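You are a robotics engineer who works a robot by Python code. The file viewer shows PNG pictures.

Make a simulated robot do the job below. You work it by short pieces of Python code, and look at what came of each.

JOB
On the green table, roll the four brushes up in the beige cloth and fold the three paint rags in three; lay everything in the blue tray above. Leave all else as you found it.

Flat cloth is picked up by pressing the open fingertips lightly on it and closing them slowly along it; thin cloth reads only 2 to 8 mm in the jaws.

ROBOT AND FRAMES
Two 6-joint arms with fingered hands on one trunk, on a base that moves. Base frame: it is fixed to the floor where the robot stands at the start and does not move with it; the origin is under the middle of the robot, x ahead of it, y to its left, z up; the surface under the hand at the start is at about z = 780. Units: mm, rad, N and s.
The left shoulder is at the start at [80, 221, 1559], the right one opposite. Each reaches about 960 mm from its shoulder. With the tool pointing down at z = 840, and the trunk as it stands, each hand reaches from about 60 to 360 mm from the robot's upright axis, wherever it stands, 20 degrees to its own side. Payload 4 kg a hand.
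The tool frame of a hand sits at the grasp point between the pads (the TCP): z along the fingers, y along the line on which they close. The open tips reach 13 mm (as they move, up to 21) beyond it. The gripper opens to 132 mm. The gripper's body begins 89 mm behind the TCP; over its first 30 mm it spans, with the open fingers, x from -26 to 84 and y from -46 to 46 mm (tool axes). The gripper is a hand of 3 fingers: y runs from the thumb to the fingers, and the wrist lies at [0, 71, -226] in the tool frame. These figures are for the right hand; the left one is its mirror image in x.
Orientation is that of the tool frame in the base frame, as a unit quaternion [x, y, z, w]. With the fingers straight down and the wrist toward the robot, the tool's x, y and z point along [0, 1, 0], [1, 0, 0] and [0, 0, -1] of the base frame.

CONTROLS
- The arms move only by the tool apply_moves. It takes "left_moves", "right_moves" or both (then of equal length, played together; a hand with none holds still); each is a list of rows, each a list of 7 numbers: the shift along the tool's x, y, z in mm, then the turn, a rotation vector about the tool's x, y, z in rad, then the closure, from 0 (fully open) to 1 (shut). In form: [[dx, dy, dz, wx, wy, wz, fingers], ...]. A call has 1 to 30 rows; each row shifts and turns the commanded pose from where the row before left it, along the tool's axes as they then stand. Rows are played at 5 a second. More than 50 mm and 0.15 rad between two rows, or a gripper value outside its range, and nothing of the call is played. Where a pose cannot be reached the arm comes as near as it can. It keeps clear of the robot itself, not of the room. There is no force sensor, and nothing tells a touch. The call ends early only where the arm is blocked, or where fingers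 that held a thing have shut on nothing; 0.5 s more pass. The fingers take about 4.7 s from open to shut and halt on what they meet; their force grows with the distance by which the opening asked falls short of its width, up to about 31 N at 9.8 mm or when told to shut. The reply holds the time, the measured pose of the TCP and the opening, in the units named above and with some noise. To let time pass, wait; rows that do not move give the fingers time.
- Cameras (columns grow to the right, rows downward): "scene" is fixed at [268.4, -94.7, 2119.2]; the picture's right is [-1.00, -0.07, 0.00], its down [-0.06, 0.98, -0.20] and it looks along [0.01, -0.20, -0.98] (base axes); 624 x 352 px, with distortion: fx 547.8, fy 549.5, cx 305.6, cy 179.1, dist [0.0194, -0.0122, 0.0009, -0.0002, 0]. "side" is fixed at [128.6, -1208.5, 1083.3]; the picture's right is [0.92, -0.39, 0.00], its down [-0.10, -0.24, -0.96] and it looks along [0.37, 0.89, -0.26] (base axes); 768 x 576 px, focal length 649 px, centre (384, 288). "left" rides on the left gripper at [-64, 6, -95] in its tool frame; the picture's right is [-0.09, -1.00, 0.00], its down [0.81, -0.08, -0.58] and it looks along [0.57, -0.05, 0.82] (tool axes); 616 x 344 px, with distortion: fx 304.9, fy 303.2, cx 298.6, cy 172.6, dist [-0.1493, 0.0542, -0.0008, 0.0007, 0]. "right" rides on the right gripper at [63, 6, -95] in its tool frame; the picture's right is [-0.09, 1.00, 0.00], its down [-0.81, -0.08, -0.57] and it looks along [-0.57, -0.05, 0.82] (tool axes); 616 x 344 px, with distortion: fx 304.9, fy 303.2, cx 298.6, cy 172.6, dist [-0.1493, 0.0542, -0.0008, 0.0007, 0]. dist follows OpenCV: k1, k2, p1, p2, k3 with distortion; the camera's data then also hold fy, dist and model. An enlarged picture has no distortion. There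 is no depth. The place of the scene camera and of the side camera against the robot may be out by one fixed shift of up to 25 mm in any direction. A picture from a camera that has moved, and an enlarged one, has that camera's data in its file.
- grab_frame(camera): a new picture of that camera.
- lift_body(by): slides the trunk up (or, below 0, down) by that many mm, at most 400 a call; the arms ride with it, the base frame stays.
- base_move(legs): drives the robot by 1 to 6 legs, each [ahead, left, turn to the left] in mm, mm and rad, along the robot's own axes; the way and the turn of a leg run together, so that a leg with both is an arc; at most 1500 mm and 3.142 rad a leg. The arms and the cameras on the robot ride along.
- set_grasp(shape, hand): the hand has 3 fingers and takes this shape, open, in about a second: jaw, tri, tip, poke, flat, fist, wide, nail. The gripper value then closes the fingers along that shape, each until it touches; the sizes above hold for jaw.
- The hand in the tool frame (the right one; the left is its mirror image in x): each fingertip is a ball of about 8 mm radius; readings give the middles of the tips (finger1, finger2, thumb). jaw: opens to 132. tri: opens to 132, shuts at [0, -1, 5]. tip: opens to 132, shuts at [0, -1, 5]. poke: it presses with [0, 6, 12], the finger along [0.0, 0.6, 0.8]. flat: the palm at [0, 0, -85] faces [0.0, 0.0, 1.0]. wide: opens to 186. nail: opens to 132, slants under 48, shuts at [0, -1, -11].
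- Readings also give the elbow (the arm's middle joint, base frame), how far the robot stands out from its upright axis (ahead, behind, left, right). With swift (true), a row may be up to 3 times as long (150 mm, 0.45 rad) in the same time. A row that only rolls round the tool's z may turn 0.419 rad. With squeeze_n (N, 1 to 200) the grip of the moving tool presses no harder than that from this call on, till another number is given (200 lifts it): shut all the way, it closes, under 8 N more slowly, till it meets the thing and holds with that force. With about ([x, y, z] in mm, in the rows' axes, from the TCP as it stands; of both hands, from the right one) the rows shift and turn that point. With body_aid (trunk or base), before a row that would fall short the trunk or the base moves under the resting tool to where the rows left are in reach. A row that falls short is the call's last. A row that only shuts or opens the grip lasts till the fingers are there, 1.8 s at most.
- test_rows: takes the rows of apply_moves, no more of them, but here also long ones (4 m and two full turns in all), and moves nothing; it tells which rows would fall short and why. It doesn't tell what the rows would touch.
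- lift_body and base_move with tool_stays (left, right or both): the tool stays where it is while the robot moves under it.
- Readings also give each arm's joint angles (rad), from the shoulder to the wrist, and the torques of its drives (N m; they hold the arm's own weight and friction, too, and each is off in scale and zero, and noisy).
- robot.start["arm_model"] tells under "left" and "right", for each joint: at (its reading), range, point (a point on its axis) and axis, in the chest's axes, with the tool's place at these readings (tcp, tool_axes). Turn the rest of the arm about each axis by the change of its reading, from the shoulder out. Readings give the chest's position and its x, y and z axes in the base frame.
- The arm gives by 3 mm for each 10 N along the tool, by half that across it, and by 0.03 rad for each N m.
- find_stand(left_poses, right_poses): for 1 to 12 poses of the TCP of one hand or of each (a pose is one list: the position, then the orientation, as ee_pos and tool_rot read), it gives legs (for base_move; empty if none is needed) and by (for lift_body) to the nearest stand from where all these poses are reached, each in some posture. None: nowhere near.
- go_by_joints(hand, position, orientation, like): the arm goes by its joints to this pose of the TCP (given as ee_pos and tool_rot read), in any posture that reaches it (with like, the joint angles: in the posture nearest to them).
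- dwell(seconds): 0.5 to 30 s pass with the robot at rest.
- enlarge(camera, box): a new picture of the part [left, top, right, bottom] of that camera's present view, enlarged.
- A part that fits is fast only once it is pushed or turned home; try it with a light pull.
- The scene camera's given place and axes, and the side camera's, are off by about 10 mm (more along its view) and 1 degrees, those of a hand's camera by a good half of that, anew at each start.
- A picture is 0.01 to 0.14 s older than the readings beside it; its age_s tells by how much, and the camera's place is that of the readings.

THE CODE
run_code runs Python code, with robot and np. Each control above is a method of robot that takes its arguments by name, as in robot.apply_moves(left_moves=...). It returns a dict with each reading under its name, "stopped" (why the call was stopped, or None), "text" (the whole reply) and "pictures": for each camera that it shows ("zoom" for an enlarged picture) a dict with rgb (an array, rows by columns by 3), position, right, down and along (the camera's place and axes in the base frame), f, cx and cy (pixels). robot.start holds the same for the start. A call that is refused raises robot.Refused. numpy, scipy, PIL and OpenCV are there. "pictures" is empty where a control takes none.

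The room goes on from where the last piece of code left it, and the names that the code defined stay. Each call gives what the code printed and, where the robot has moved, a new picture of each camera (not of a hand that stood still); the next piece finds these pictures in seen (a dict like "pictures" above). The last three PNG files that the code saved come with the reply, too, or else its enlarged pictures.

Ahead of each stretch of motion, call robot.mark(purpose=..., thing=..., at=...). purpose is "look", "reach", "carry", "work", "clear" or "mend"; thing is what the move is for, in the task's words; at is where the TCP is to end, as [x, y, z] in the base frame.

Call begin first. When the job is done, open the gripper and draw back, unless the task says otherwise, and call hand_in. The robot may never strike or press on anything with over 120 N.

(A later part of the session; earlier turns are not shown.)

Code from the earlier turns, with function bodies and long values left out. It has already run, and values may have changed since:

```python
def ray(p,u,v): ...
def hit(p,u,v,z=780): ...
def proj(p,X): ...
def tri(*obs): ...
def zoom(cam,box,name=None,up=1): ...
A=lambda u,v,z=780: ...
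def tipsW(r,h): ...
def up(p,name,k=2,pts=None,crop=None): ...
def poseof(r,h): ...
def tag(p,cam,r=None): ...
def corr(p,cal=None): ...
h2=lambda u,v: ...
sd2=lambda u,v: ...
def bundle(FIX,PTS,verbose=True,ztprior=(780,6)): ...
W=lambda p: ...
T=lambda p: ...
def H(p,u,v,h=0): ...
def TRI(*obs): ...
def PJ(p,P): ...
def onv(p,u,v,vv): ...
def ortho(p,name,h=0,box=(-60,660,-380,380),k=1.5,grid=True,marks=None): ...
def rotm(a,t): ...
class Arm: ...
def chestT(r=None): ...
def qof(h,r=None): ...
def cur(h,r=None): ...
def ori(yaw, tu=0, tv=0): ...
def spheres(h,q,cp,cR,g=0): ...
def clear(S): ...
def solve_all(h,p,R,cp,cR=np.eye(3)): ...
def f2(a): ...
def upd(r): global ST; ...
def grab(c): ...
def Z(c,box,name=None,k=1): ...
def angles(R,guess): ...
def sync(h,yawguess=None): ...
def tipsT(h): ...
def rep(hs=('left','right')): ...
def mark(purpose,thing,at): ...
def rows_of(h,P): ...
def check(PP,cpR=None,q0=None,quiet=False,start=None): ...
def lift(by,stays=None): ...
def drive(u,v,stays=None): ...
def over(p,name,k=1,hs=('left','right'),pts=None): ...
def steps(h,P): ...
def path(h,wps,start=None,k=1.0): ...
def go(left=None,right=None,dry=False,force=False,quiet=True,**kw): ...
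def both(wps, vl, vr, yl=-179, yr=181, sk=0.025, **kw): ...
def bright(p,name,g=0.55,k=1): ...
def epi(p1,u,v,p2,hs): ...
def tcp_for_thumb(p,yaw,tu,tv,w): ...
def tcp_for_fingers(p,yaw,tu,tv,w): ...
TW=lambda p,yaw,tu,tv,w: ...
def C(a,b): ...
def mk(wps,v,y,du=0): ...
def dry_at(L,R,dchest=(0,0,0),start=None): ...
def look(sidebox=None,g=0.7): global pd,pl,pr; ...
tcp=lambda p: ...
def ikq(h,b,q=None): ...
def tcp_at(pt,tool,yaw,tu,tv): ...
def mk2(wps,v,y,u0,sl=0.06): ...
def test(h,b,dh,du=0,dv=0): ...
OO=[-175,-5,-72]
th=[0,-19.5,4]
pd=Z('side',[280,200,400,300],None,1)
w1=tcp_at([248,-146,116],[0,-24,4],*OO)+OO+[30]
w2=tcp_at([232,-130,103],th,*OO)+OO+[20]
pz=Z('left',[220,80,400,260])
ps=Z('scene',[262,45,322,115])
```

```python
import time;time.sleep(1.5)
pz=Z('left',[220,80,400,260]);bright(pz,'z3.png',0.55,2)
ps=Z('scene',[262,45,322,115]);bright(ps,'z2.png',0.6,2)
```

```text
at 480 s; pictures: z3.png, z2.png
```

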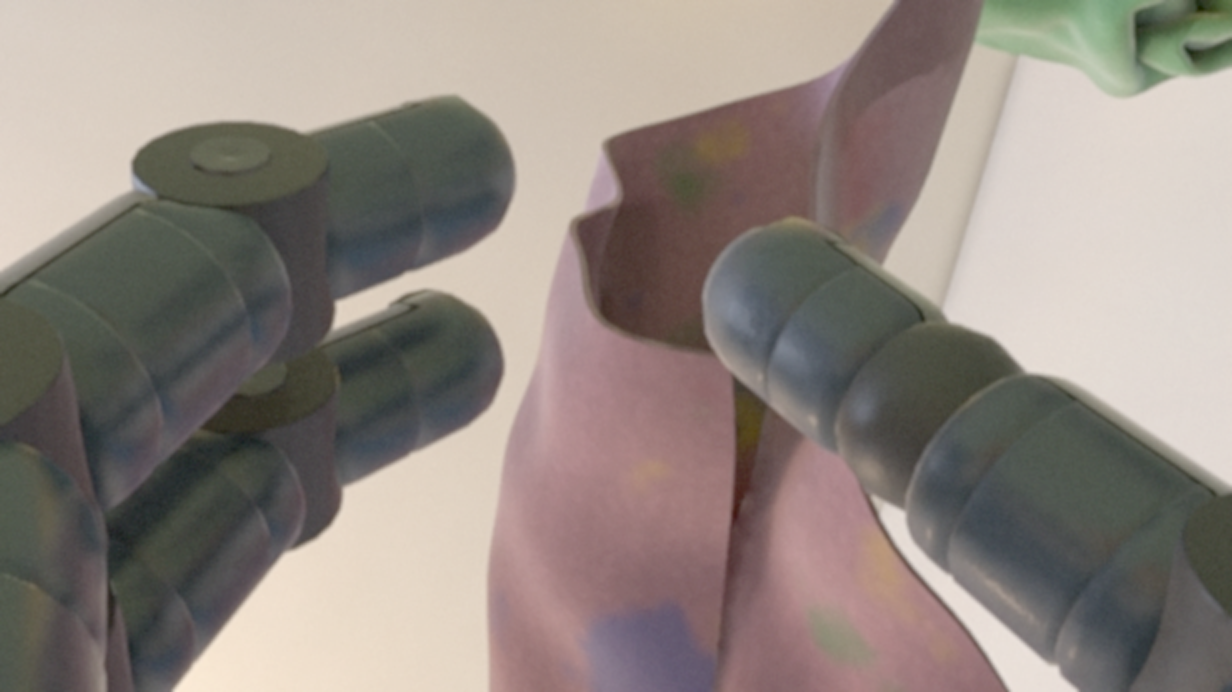

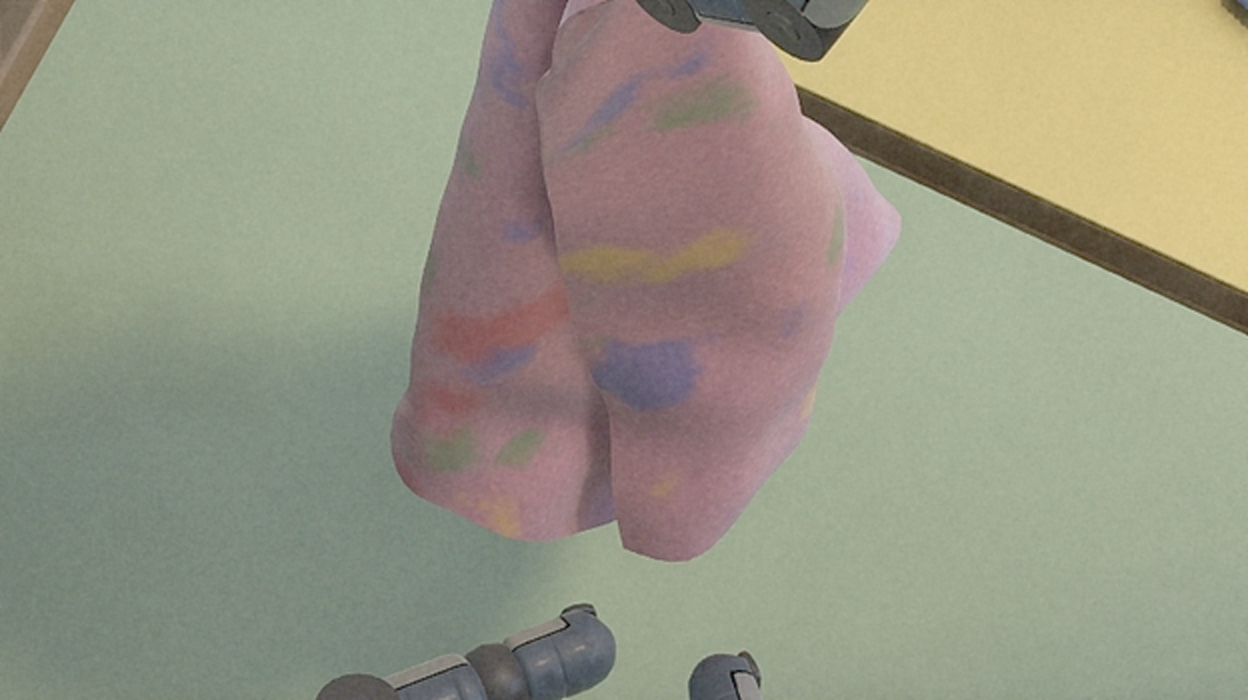

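```python
print('B',TRI((pz,733/2,353/2),(ps,624/2,548/2)))
print('fold',TRI((pz,600/2,320/2),(ps,700/2,557/2)))
print('dot',TRI((pz,648/2,473/2),(ps,664/2,486/2)))
print('wall',TRI((pz,573/2,225/2),(ps,806/2,432/2)))
print('lobe',TRI((pz,838/2,455/2),(ps,545/2,541/2)),TRI((pz,818/2,215/2),(ps,615/2,520/2)),TRI((pz,880/2,560/2),(ps,500/2,512/2)))
for hh in(70,85,100,110,120): print(hh,H(ps,615/2,520/2,hh),np.round(PJ(pz,H(ps,615/2,520/2,hh))*2),H(ps,580/2,531/2,hh),np.round(PJ(pz,H(ps,580/2,531/2,hh))*2))
```

```text
B (array([ 230.1, -155.1,  116.5]), array([0.1, 0.1]))
fold (array([ 213.1, -160.6,  117.1]), array([0.4, 0.4]))
dot (array([ 224.2, -165. ,  139.2]), array([0., 0.]))
wall (array([ 206.5, -199.6,  112.3]), array([0.4, 0.4]))
lobe (array([ 244.8, -146.4,  124.5]), array([0.3, 0.3])) (array([ 238.5, -165.8,   98.3]), array([0.1, 0.1])) (array([ 253.8, -144.5,  136.7]), array([0.9, 0.9]))
70 [ 243.9 -174.7   70. ] [[898.   6.]] [ 250.1 -168.6   70. ] [[956.  16.]]
85 [ 241. -170.   85.] [[855. 117.]] [ 247.1 -164.    85. ] [[910. 130.]]
100 [ 238.1 -165.3  100. ] [[811. 227.]] [ 244.1 -159.4  100. ] [[864. 245.]]
110 [ 236.1 -162.2  110. ] [[782. 301.]] [ 242.1 -156.3  110. ] [[833. 321.]]
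120 [ 234.1 -159.1  120. ] [[753. 375.]] [ 240.1 -153.2  120. ] [[803. 397.]]
at 480 s; pictures: none, as the robot has not moved
```

```python
w1=tcp_at([225,-150,103],th,*OO)+OO+[20]
w2=tcp_at([225,-176,104],th,*OO)+OO+[20]
w3=tcp_at([225,-177,123],th,*OO)+OO+[20]
go(left=[(3,w1),(3,w2),(3,w3),(1,[None])],quiet=False)
rep(['left'])
pz=Z('left',[220,80,400,260]);bright(pz,'z3.png',0.55,2)
ps=Z('scene',[262,45,322,115]);bright(ps,'z2.png',0.6,2)
```

```text
left n 10 step 11 0.000 unreach [] margin [1.67 1.14 0.86 1.75 1.09 0.10] |q5|min 0.82 dq 0.03 clear 54 cam/table @0 qend [-0.20 -0.00 1.71 1.01 -0.85 -2.77]
arms 179 knuckle/upper @8
left at [ 205.7 -173.1  126.4] [-174.9   -5.3  -72.3] cmd [ 206.  -172.1  126.4 -175.    -5.   -72.    20. ] w 20.2 tips [ 185.9 -173.5  115.9] [ 188.2 -179.3  138.2] [ 224.4 -178.2  122.7]
t 482.4 chest [-294.4 -101.3  570.6]
at 483 s; pictures: scene, left, side, z3.png, z2.png
```

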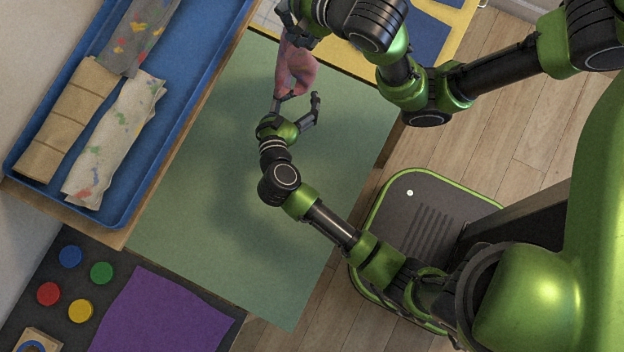

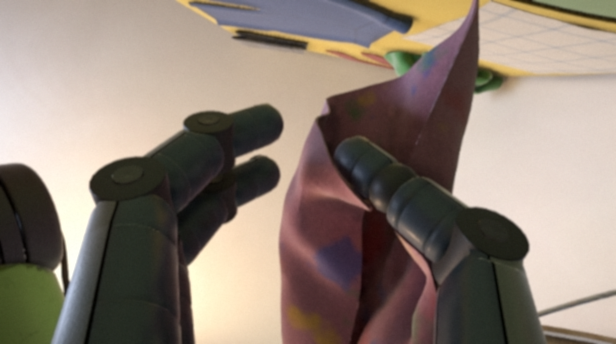

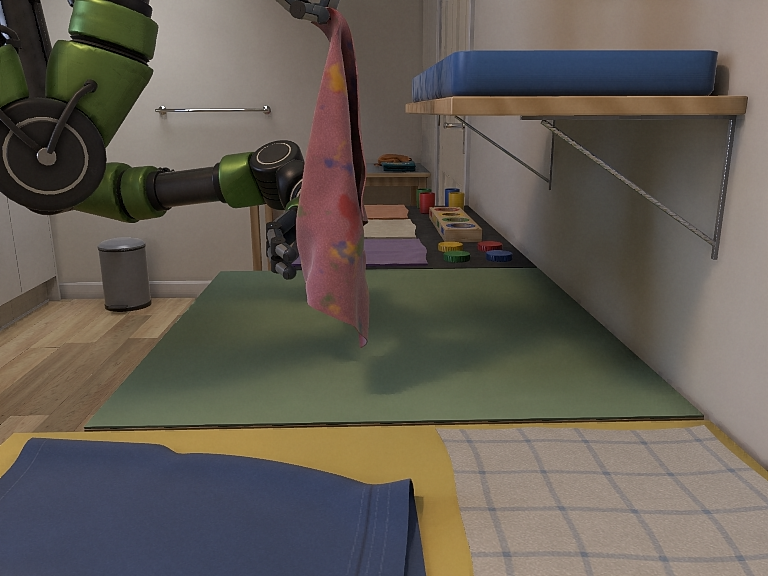

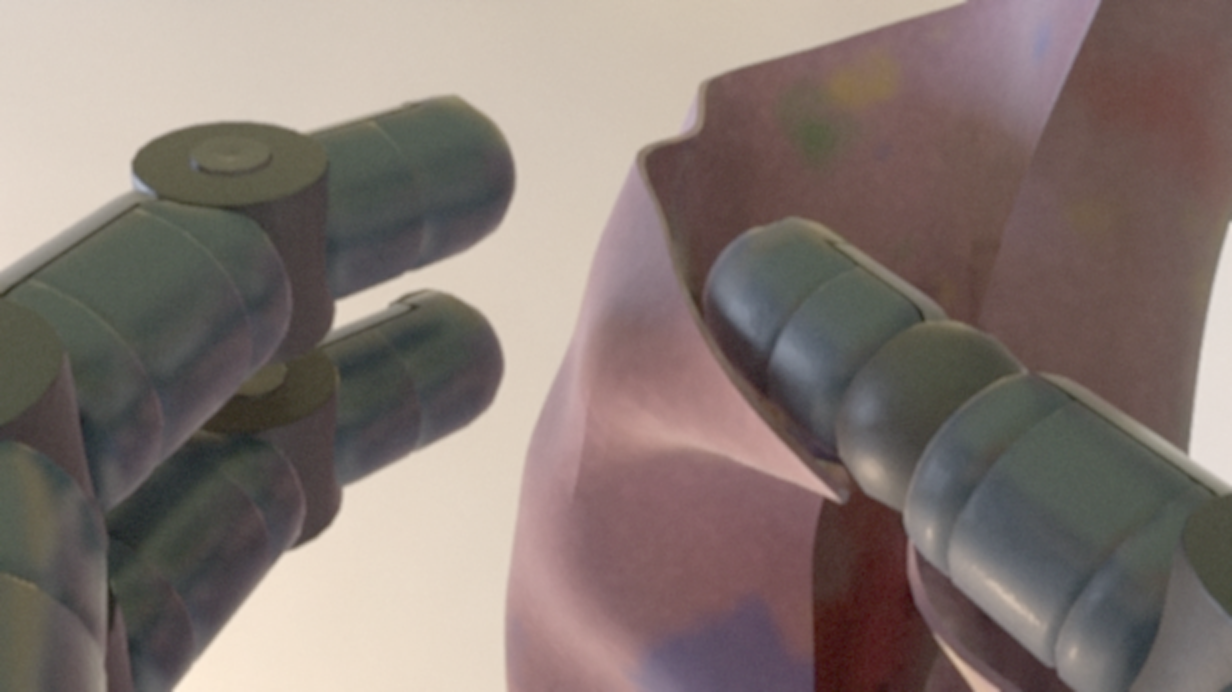

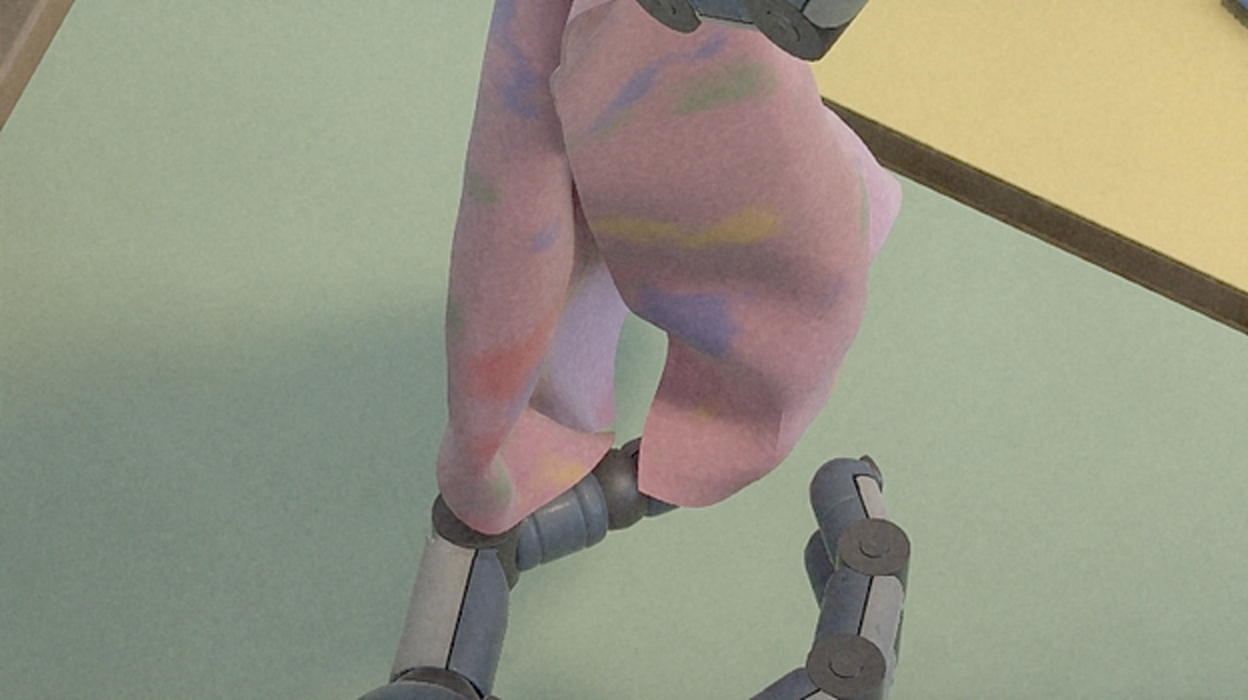

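```python
O2=[-160,-5,-72];O3=[-150,-5,-72]
w1=tcp_at([223,-178,124],[0,-14,3.5],*O2)+O2+[11]
w2=tcp_at([221,-178,125.5],[0,-6,1.5],*O3)+O3+[0]
print(np.round(w1),np.round(w2))
go(left=[(4,w1),(4,w2),(3,[None])],quiet=False,squeeze_n=200)
rep(['left'])
pz=Z('left',[220,80,400,260]);bright(pz,'z3.png',0.55,2)
ps=Z('scene',[262,45,322,115]);bright(ps,'z2.png',0.6,2)
```

```text
[ 210. -175.  130. -160.   -5.  -72.   11.] [ 216. -177.  129. -150.   -5.  -72.    0.]
left n 11 step 2 0.087 unreach [] margin [1.64 1.15 0.83 1.89 0.95 0.28] |q5|min 0.86 dq 0.13 clear 75 cam/table @0 qend [-0.22 0.06 1.73 0.68 -1.05 -2.18]
arms 179 knuckle/upper @0
left at [ 216.4 -178.6  129.5] [-150.    -5.2  -72.2] cmd [ 216.  -177.1  129.  -150.    -5.   -72.     0. ] w 9.0 tips [ 205.5 -177.5  121.7] [ 217.7 -184.9  140.9] [ 219.5 -176.3  128.7]
t 485.7 chest [-294.3 -101.3  570.6]
at 486 s; pictures: scene, left, side, z3.png, z2.png
```

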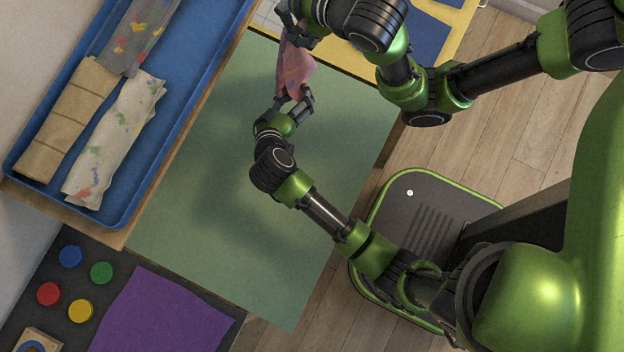

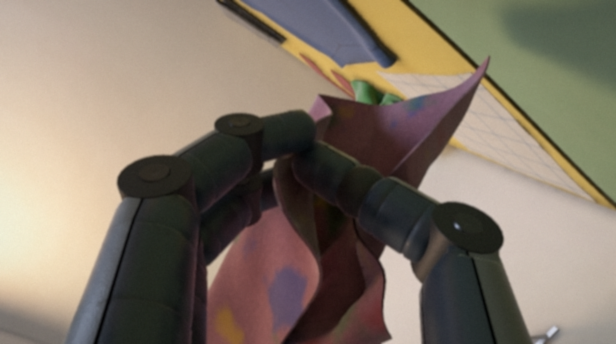

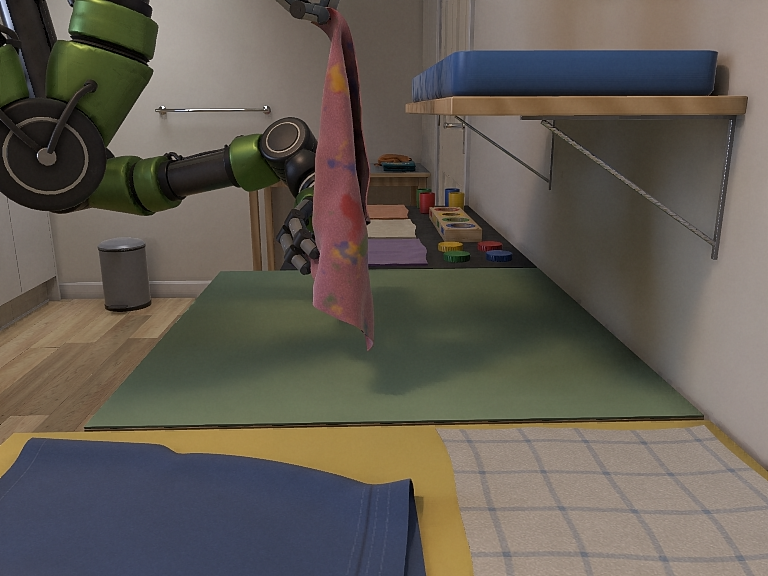

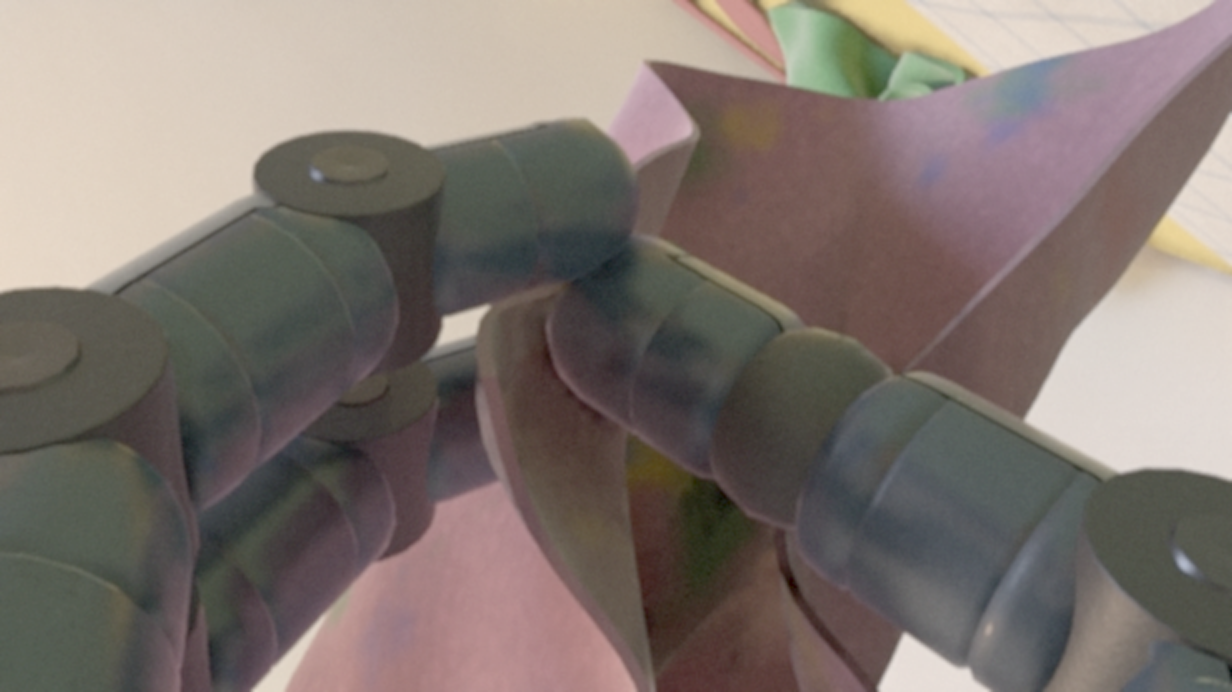

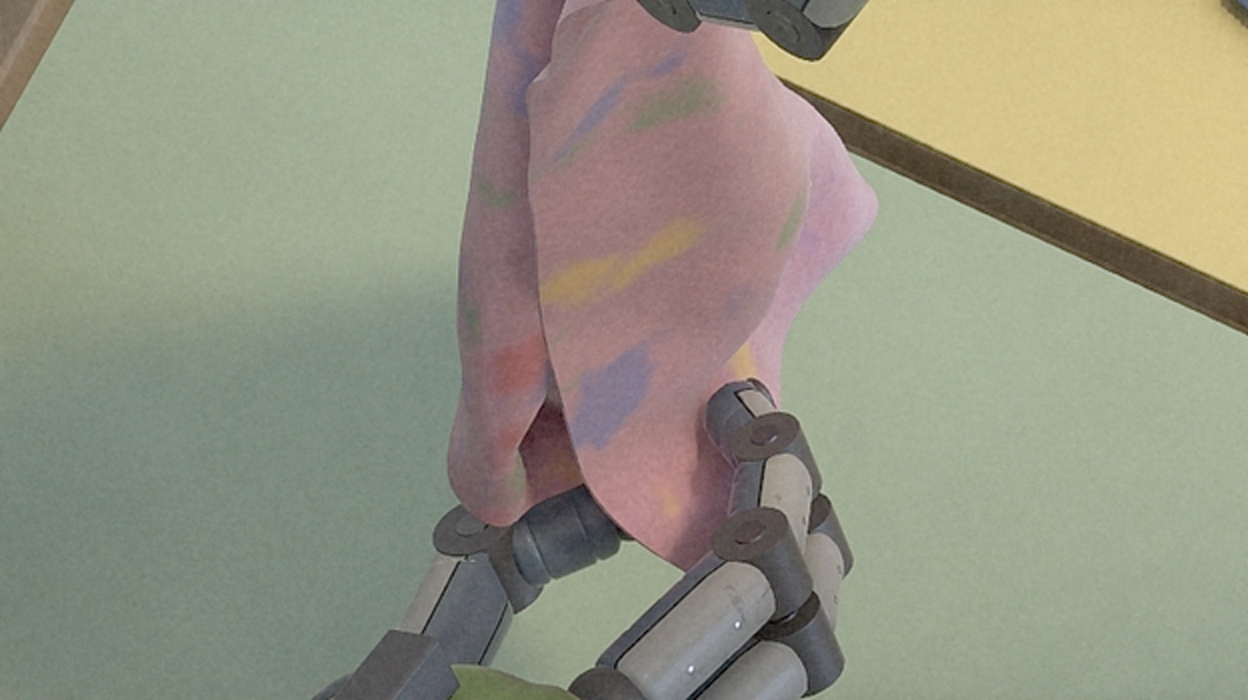

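```python
mark('work','pink paint rag: spread out',[240,-85,310])
Ls=[];Rs=[]
for n,thd,du,rh,rv,tv,tul,tur,yl in[(4,24,-14,376,-190,-58,0,22,-160),(4,50,-6,352,-198,-36,8,20,-168),(4,75,-2,322,-206,-14,12,17,-174),(3,90,0,305,-210,0,14,14,-174)]:
    rr=np.sqrt(244**2-du**2);tt=np.radians(thd)
    Rs.append((n,[238,rv,rh,171,tur,0,0]));Ls.append((n,[238+du,rv+rr*np.sin(tt),rh-rr*np.cos(tt),yl,tul,tv,0]))
PP=go(left=Ls,right=Rs,dry=True)
print(np.round(np.linalg.norm(PP['left'][:,:3]-PP['right'][:,:3],axis=1)))
go(left=Ls,right=Rs)
rep()
look([220,20,480,400],0.6)
ps=Z('scene',[190,10,350,170]);bright(ps,'z3.png',0.6,2)
```

```text
left n 15 step 30 0.117 unreach [] margin [1.59 1.17 0.23 2.20 0.28 0.06] |q5|min 1.07 dq 0.11 clear 72 knuckle/shelf @10 qend [-0.27 0.31 2.34 -0.29 -1.73 -2.94]
right n 15 step 8 0.022 unreach [] margin [1.42 1.47 0.19 2.35 0.20 0.10] |q5|min 1.73 dq 0.01 clear 84 knuckle/trayF @14 qend [-0.35 0.32 2.31 -0.38 -1.73 -2.87]
arms 100 wrist/wrist @14
[254. 249. 245. 244. 243. 243. 244. 244. 244. 244. 245. 244. 242. 243.
 244.]
left at [238.4  32.9 304.8] [-174.2   13.9   -0.1] cmd [ 238.   34.  305. -174.   14.    0.    0.] w 8.2 tips [233.2  43.6 301.3] [235.4  20.7 300.9] [240.3  32.9 308. ]
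right at [ 237.9 -211.   304.2] [170.8  14.3  -0. ] cmd [ 238. -210.  305.  171.   14.    0.    0.] w 4.0 tips [ 232.1 -222.3  299.3] [ 239.6 -199.5  303.5] [ 238.5 -210.9  307. ]
t 489.2 chest [-294.3 -101.6  570.6]
at 491 s; pictures: scene, right, left, side, z1.png, z2.png, z3.png
```

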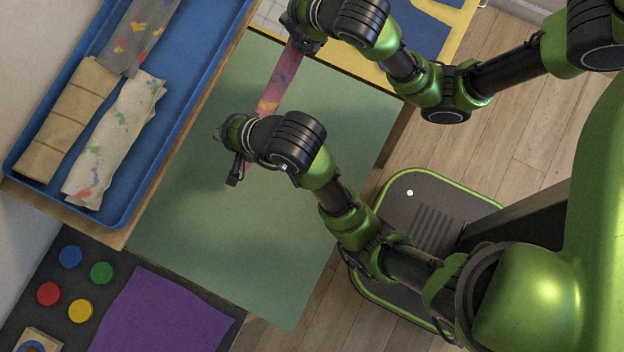

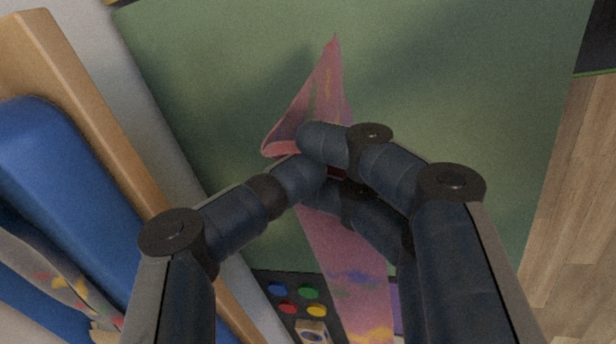

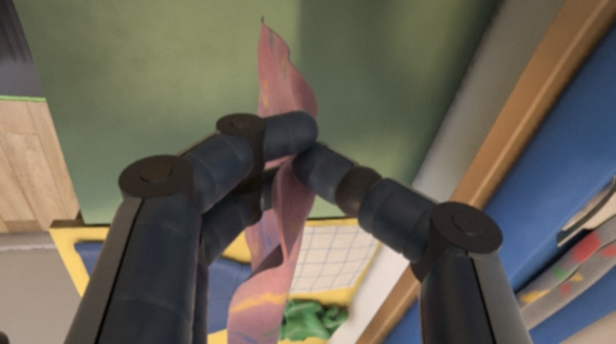

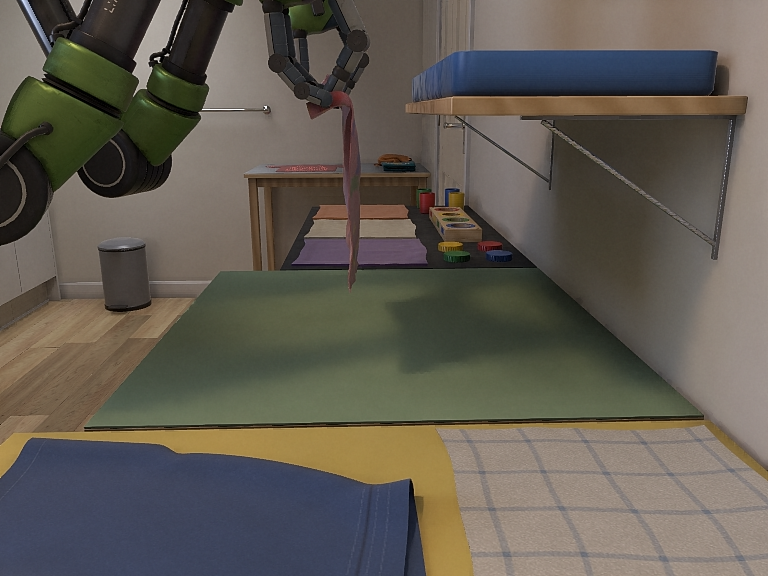

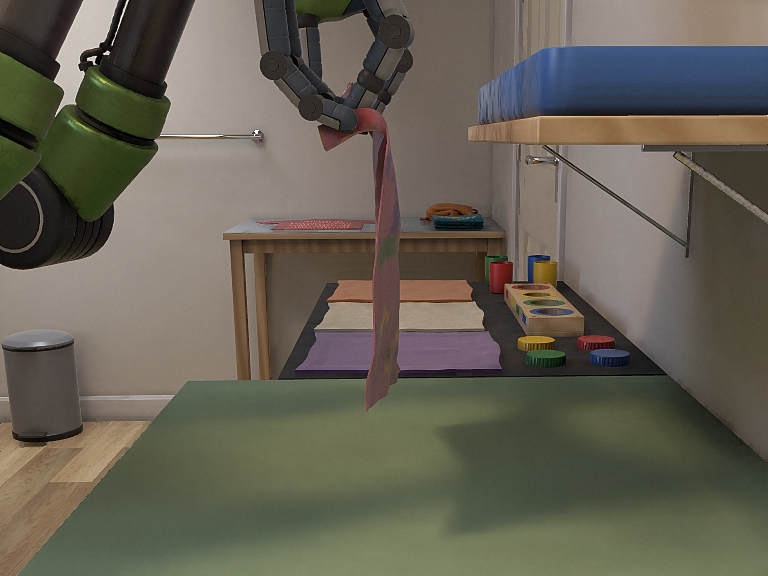

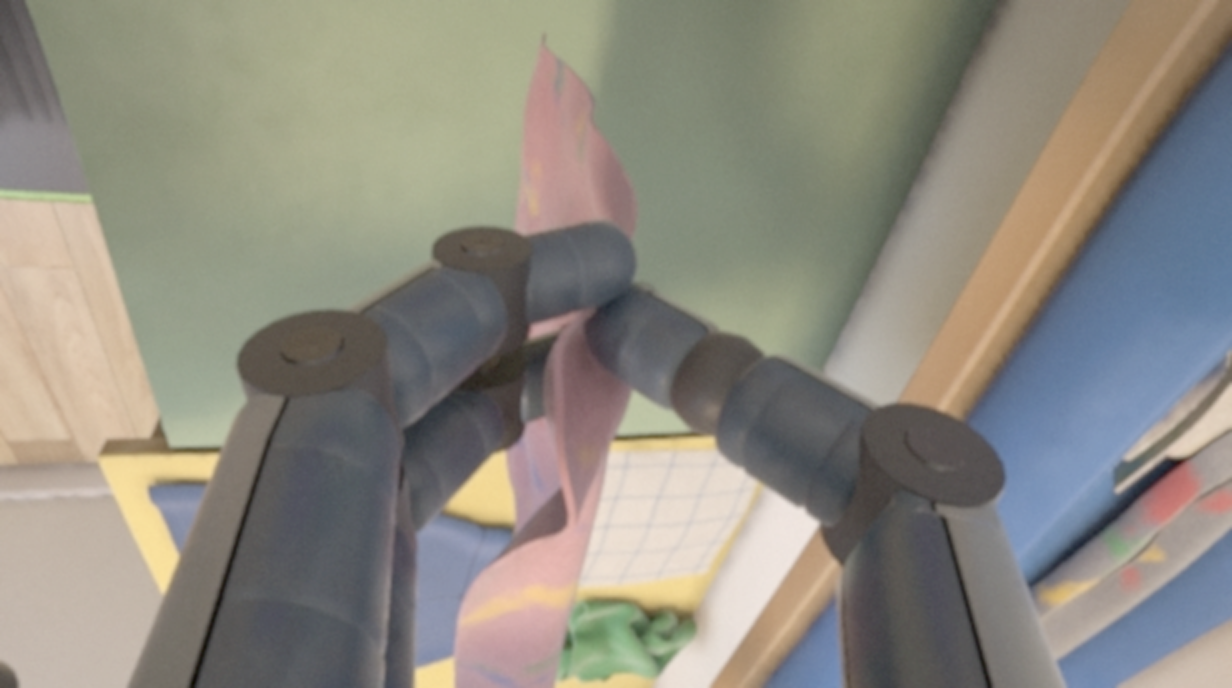

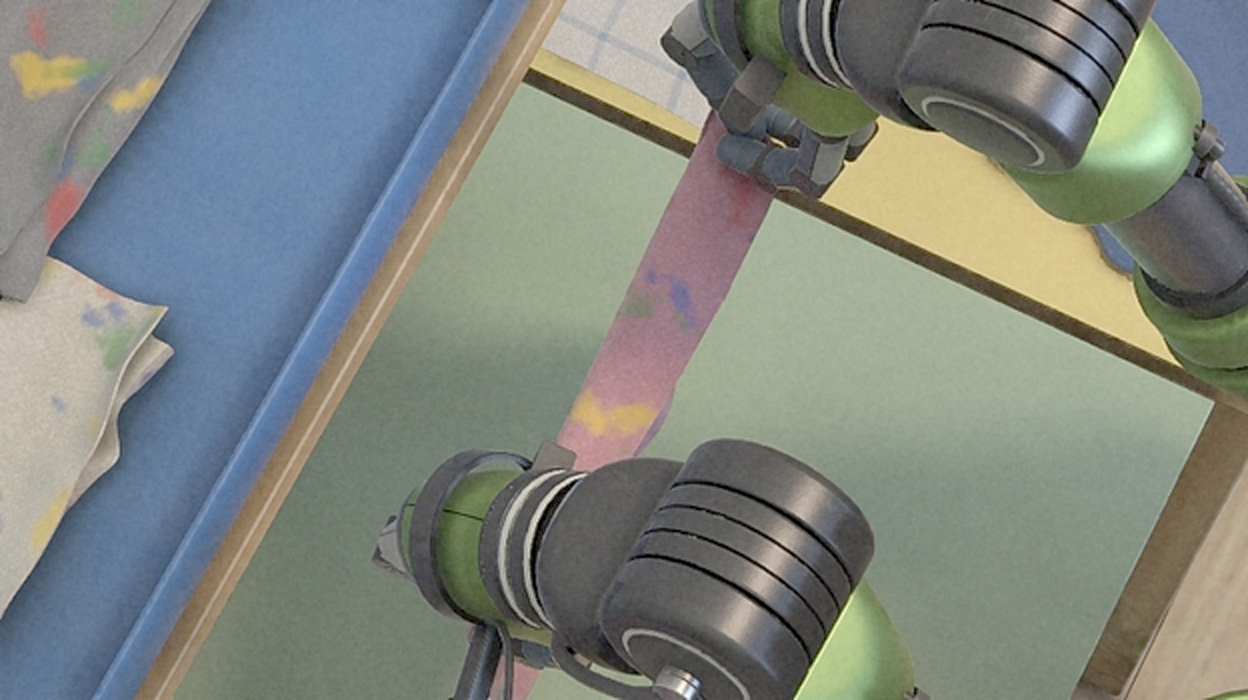

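```python
pl=grab('left');pr=grab('right')
pd=Z('side',[290,70,400,300],None,1);bright(pd,'z1.png',0.6,1.5)
bright(pl,'z2.png',0.55,2);bright(pr,'z3.png',0.55,2)
```

```text
at 491 s; pictures: z1.png, z2.png, z3.png
```

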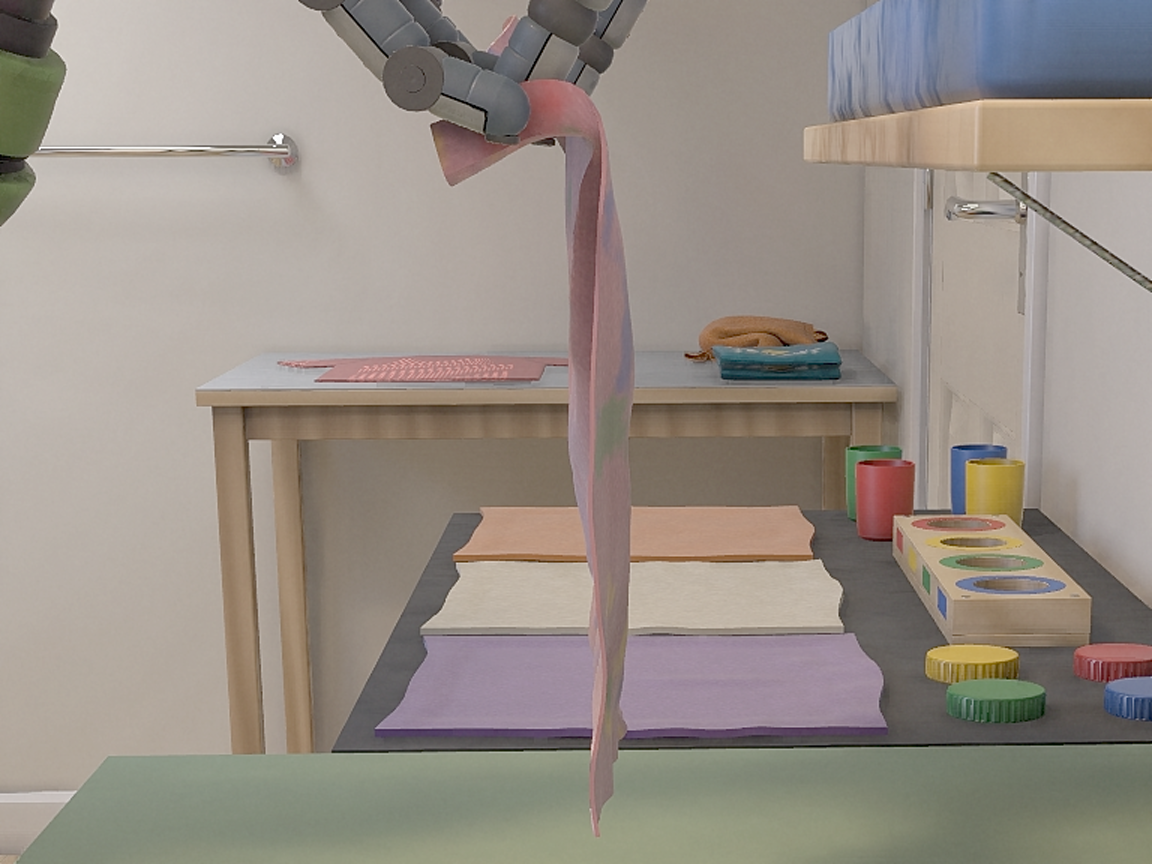

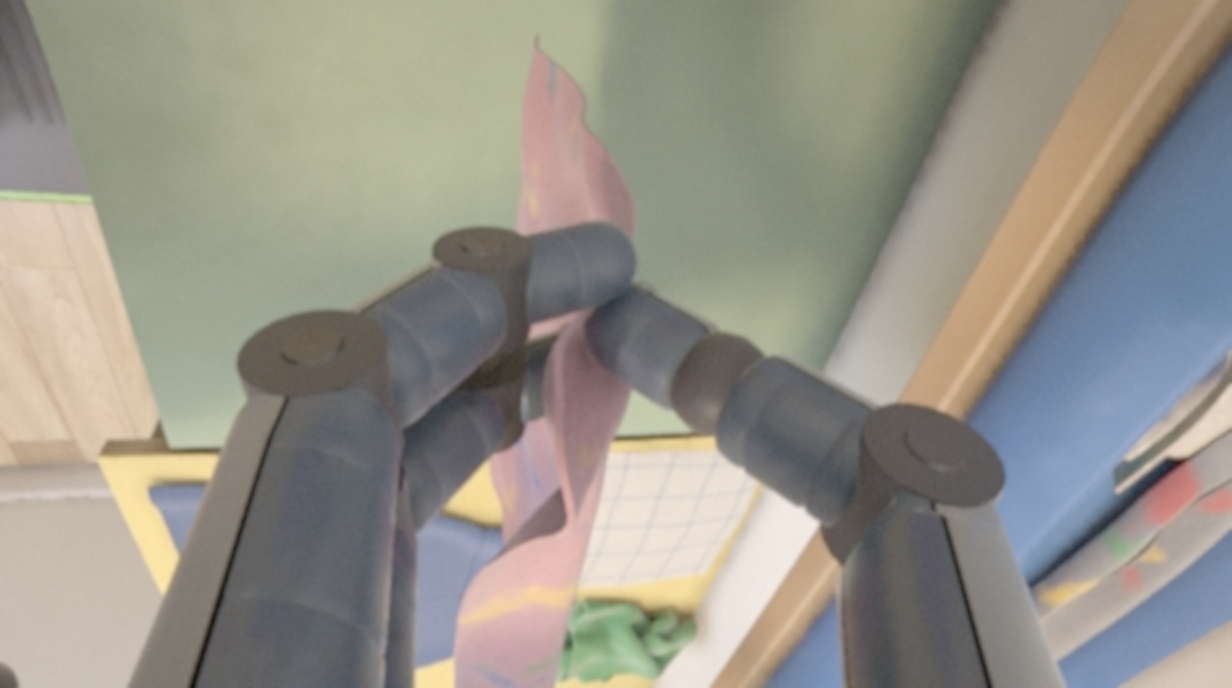

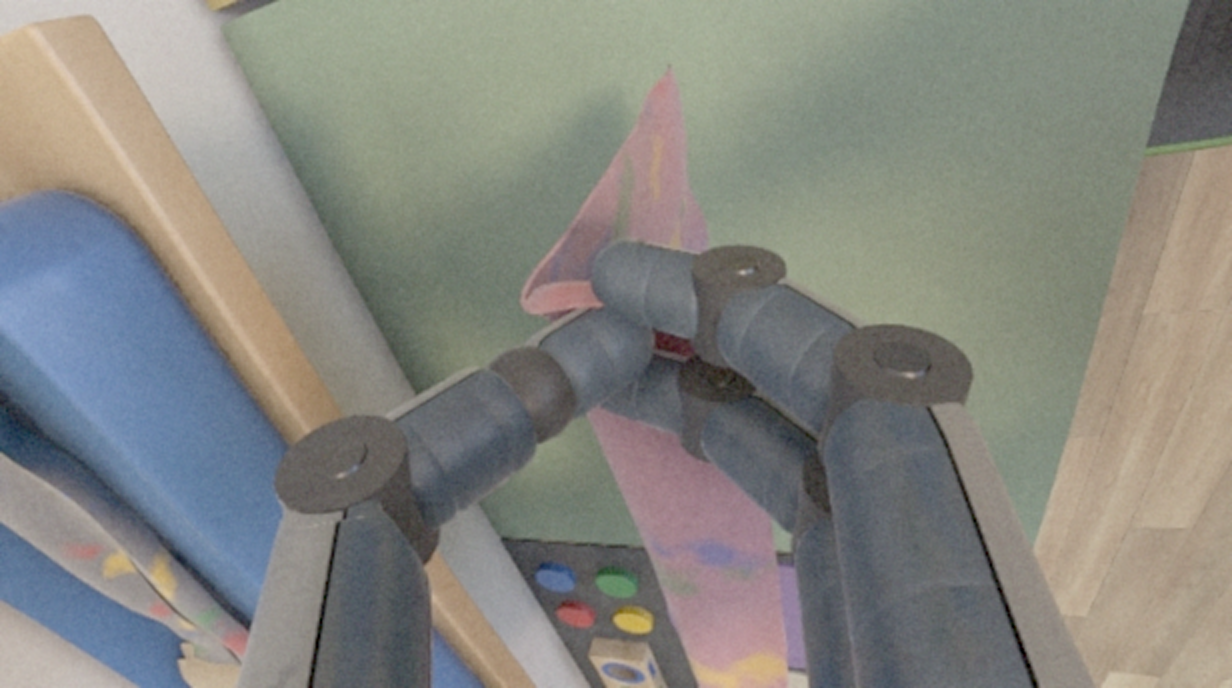

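```python
print('BR',TRI((pr,335,32.5),(pd,597/1.5,836/1.5)))
print('BL',TRI((pl,537/2,18),(pd,620/1.5,735/1.5)))
print('TL',TRI((pl,568/2,528/2),(pd,512/1.5,17/1.5)))
print('TR',onv(pd,432/1.5,125/1.5,-213),'bend',TRI((pr,524/2,298/2),(pd,590/1.5,100/1.5)))
```

```text
BR (array([ 253.6, -221.6,  104.7]), array([0.6, 0.6]))
BL (array([258.4,  46.8,  70.1]), array([0.2, 0.2]))
TL (array([225.5,  10.8, 335. ]), array([0.2, 0.2]))
TR [ 214.2 -213.   296.7] bend (array([ 255.3, -221.7,  302.4]), array([0.6, 0.6]))
at 491 s; pictures: none, as the robot has not moved
```

```python
mark('work','pink paint rag: lay flat',[52,-88,36])
w=[(6,[272,222,10]),(3,[240,192,16]),(4,[175,128,20]),(4,[115,66,16]),(3,[84,40,8]),(3,[55,36,0])]
go(left=[(n,[a[0],35,a[1],-174,a[2],0,0]) for n,a in w],right=[(n,[a[0]-3,-211,a[1],172,a[2],0,0]) for n,a in w],quiet=False)
rep()
look([130,270,410,420],0.6)
ps=Z('scene',[210,30,390,200]);ortho(ps,'z2.png',h=3,box=(0,320,-280,80),k=2.2)
```

```text
left n 23 step 24 0.057 unreach [] margin [1.43 0.72 0.24 2.35 0.29 0.06] |q5|min 0.98 dq 0.08 clear 34 knuckle/shelf @5 qend [-0.43 -0.42 2.24 -0.36 -1.22 -2.59]
right n 23 step 24 0.057 unreach [] margin [1.32 0.75 0.27 2.25 0.28 0.14] |q5|min 1.06 dq 0.08 clear 37 knuckle/shelf @5 qend [-0.54 -0.39 2.22 -0.43 -1.28 -2.46]
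arms 100 wrist/wrist @0
left at [54.7 33.7 36.4] [-174.    -0.1   -0.2] cmd [  55.   35.   36. -174.    0.    0.    0.] w 8.2 tips [48.8 44.5 34.3] [50.9 21.5 33.3] [57.3 33.8 39. ]
right at [  52.5 -210.9   35. ] [172.2   0.1   0.2] cmd [  52. -211.   36.  172.    0.    0.    0.] w 2.2 tips [  46.  -222.4   31.6] [  52.7 -198.8   32.7] [  52.5 -211.2   35.6]
t 496.4 chest [-296.4 -101.5  570.6]
at 496 s; pictures: scene, right, left, side, z1.png, z3.png, z2.png
```

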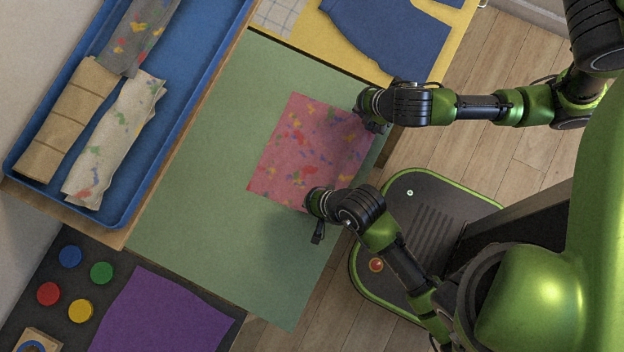

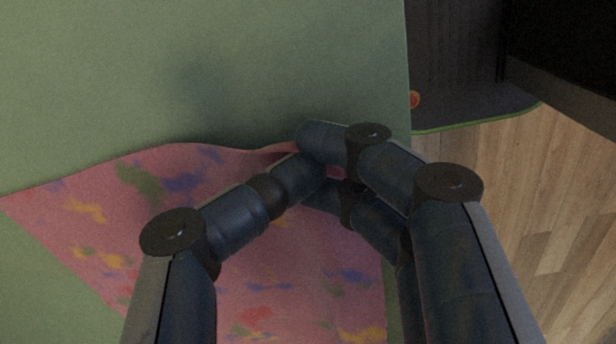

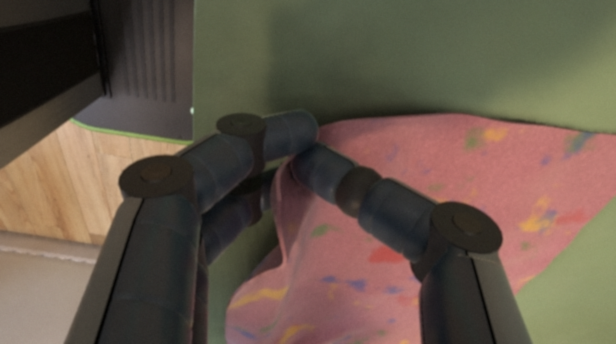

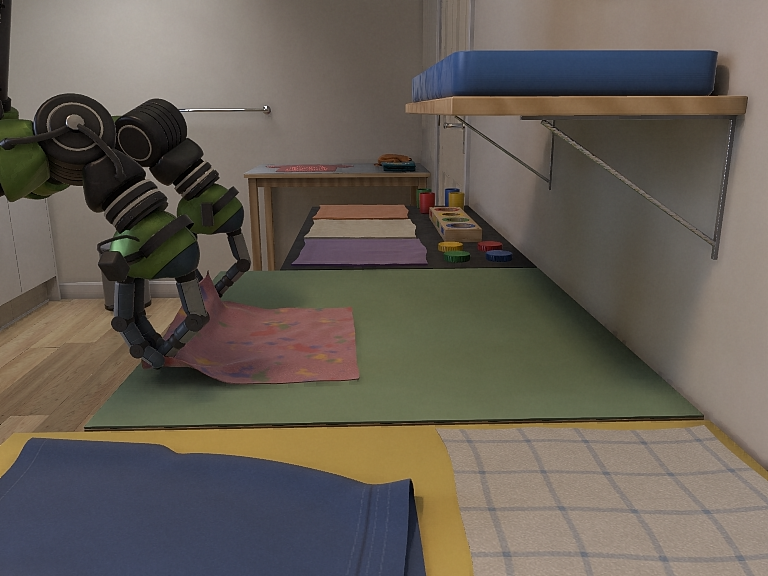

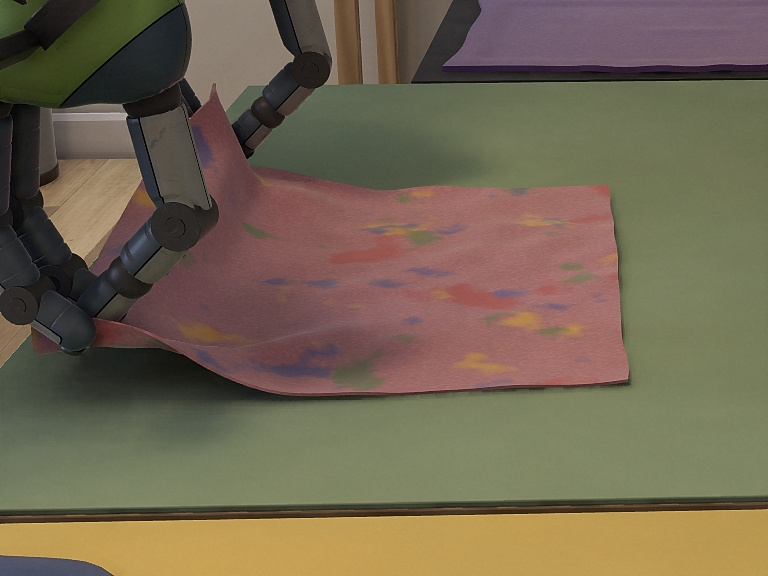

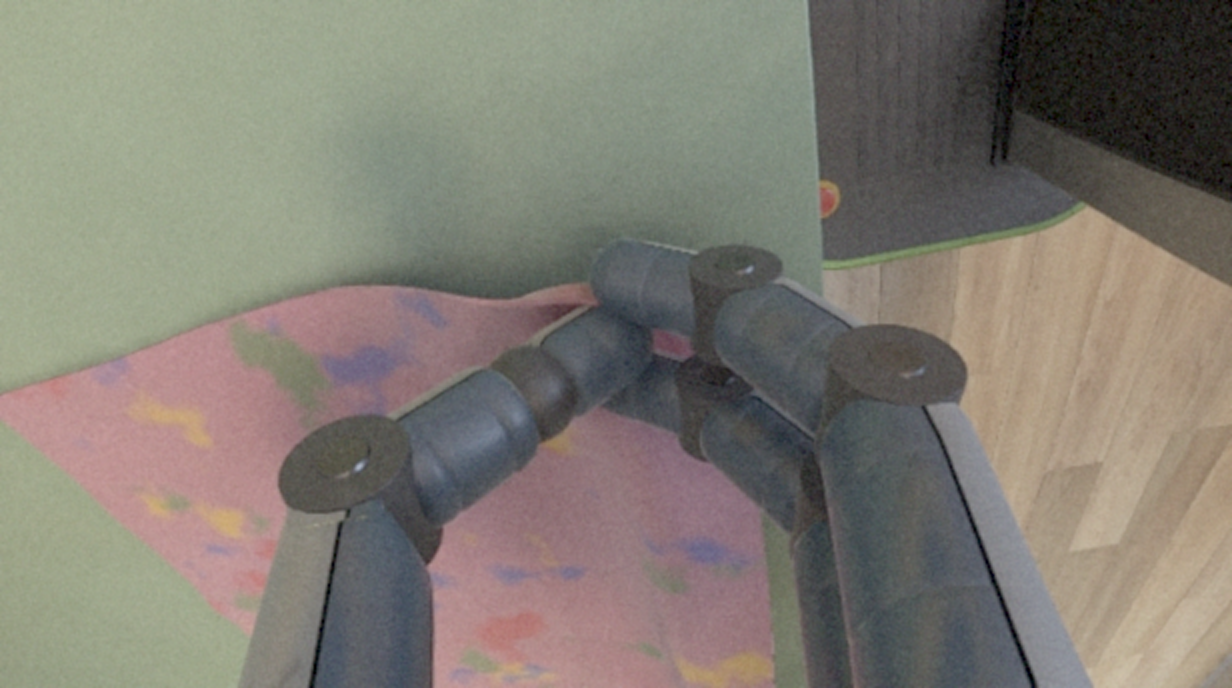

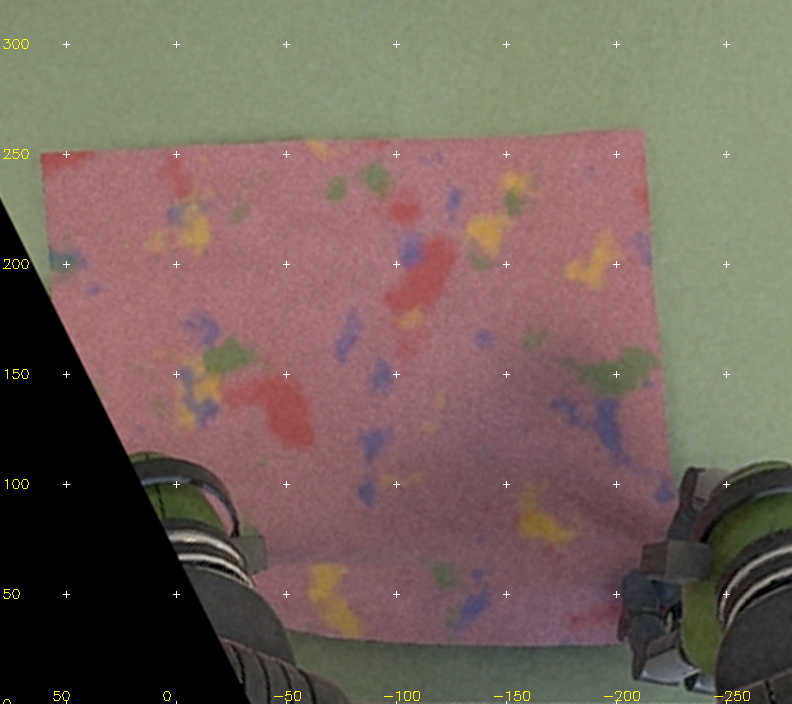

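```python
mark('work','pink paint rag: first fold',[128,-88,32])
Ls=[(3,[60,35,38,-174,-16,0,0]),(3,[78,36,41,-174,-30,0,0]),(3,[102,37,38,-174,-36,0,0])]
Rs=[(3,[58,-211,42,172,-18,0,0]),(3,[76,-210,47,172,-36,0,0]),(3,[102,-209,46,172,-48,0,0])]
go(left=Ls,right=Rs,quiet=False)
rep()
look([150,280,380,410],0.6)
ps=Z('scene',[210,30,390,200]);ortho(ps,'z2.png',h=15,box=(0,320,-280,80),k=2.2)
```

```text
left n 9 step 10 0.115 unreach [] margin [1.46 0.77 0.34 2.55 0.20 0.15] |q5|min 1.28 dq 0.13 clear 46 knuckle/table @8 qend [-0.22 0.08 1.78 -0.08 -1.81 -2.86]
right n 9 step 11 0.128 unreach [] margin [1.36 0.81 0.36 2.48 0.06 0.21] |q5|min 1.34 dq 0.13 clear 41 knuckle/table @8 qend [-0.27 0.21 1.57 -0.05 -1.95 -2.79]
arms 105 wrist/wrist @4
left at [102.4  35.5  38.4] [-174.   -36.2   -0.1] cmd [ 102.   37.   38. -174.  -36.    0.    0.] w 8.0 tips [96.3 46.2 40.2] [97.4 23.3 38.2] [106.   35.6  39. ]
right at [ 102.1 -209.7   45.7] [171.8 -48.    0.4] cmd [ 102. -209.   46.  172.  -48.    0.    0.] w 2.0 tips [  96.2 -220.8   47.7] [ 100.6 -197.7   44. ] [ 102.6 -210.1   46.1]
t 498.7 chest [-293.9 -101.5  570.6]
at 499 s; pictures: scene, right, left, side, z1.png, z3.png, z2.png
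```

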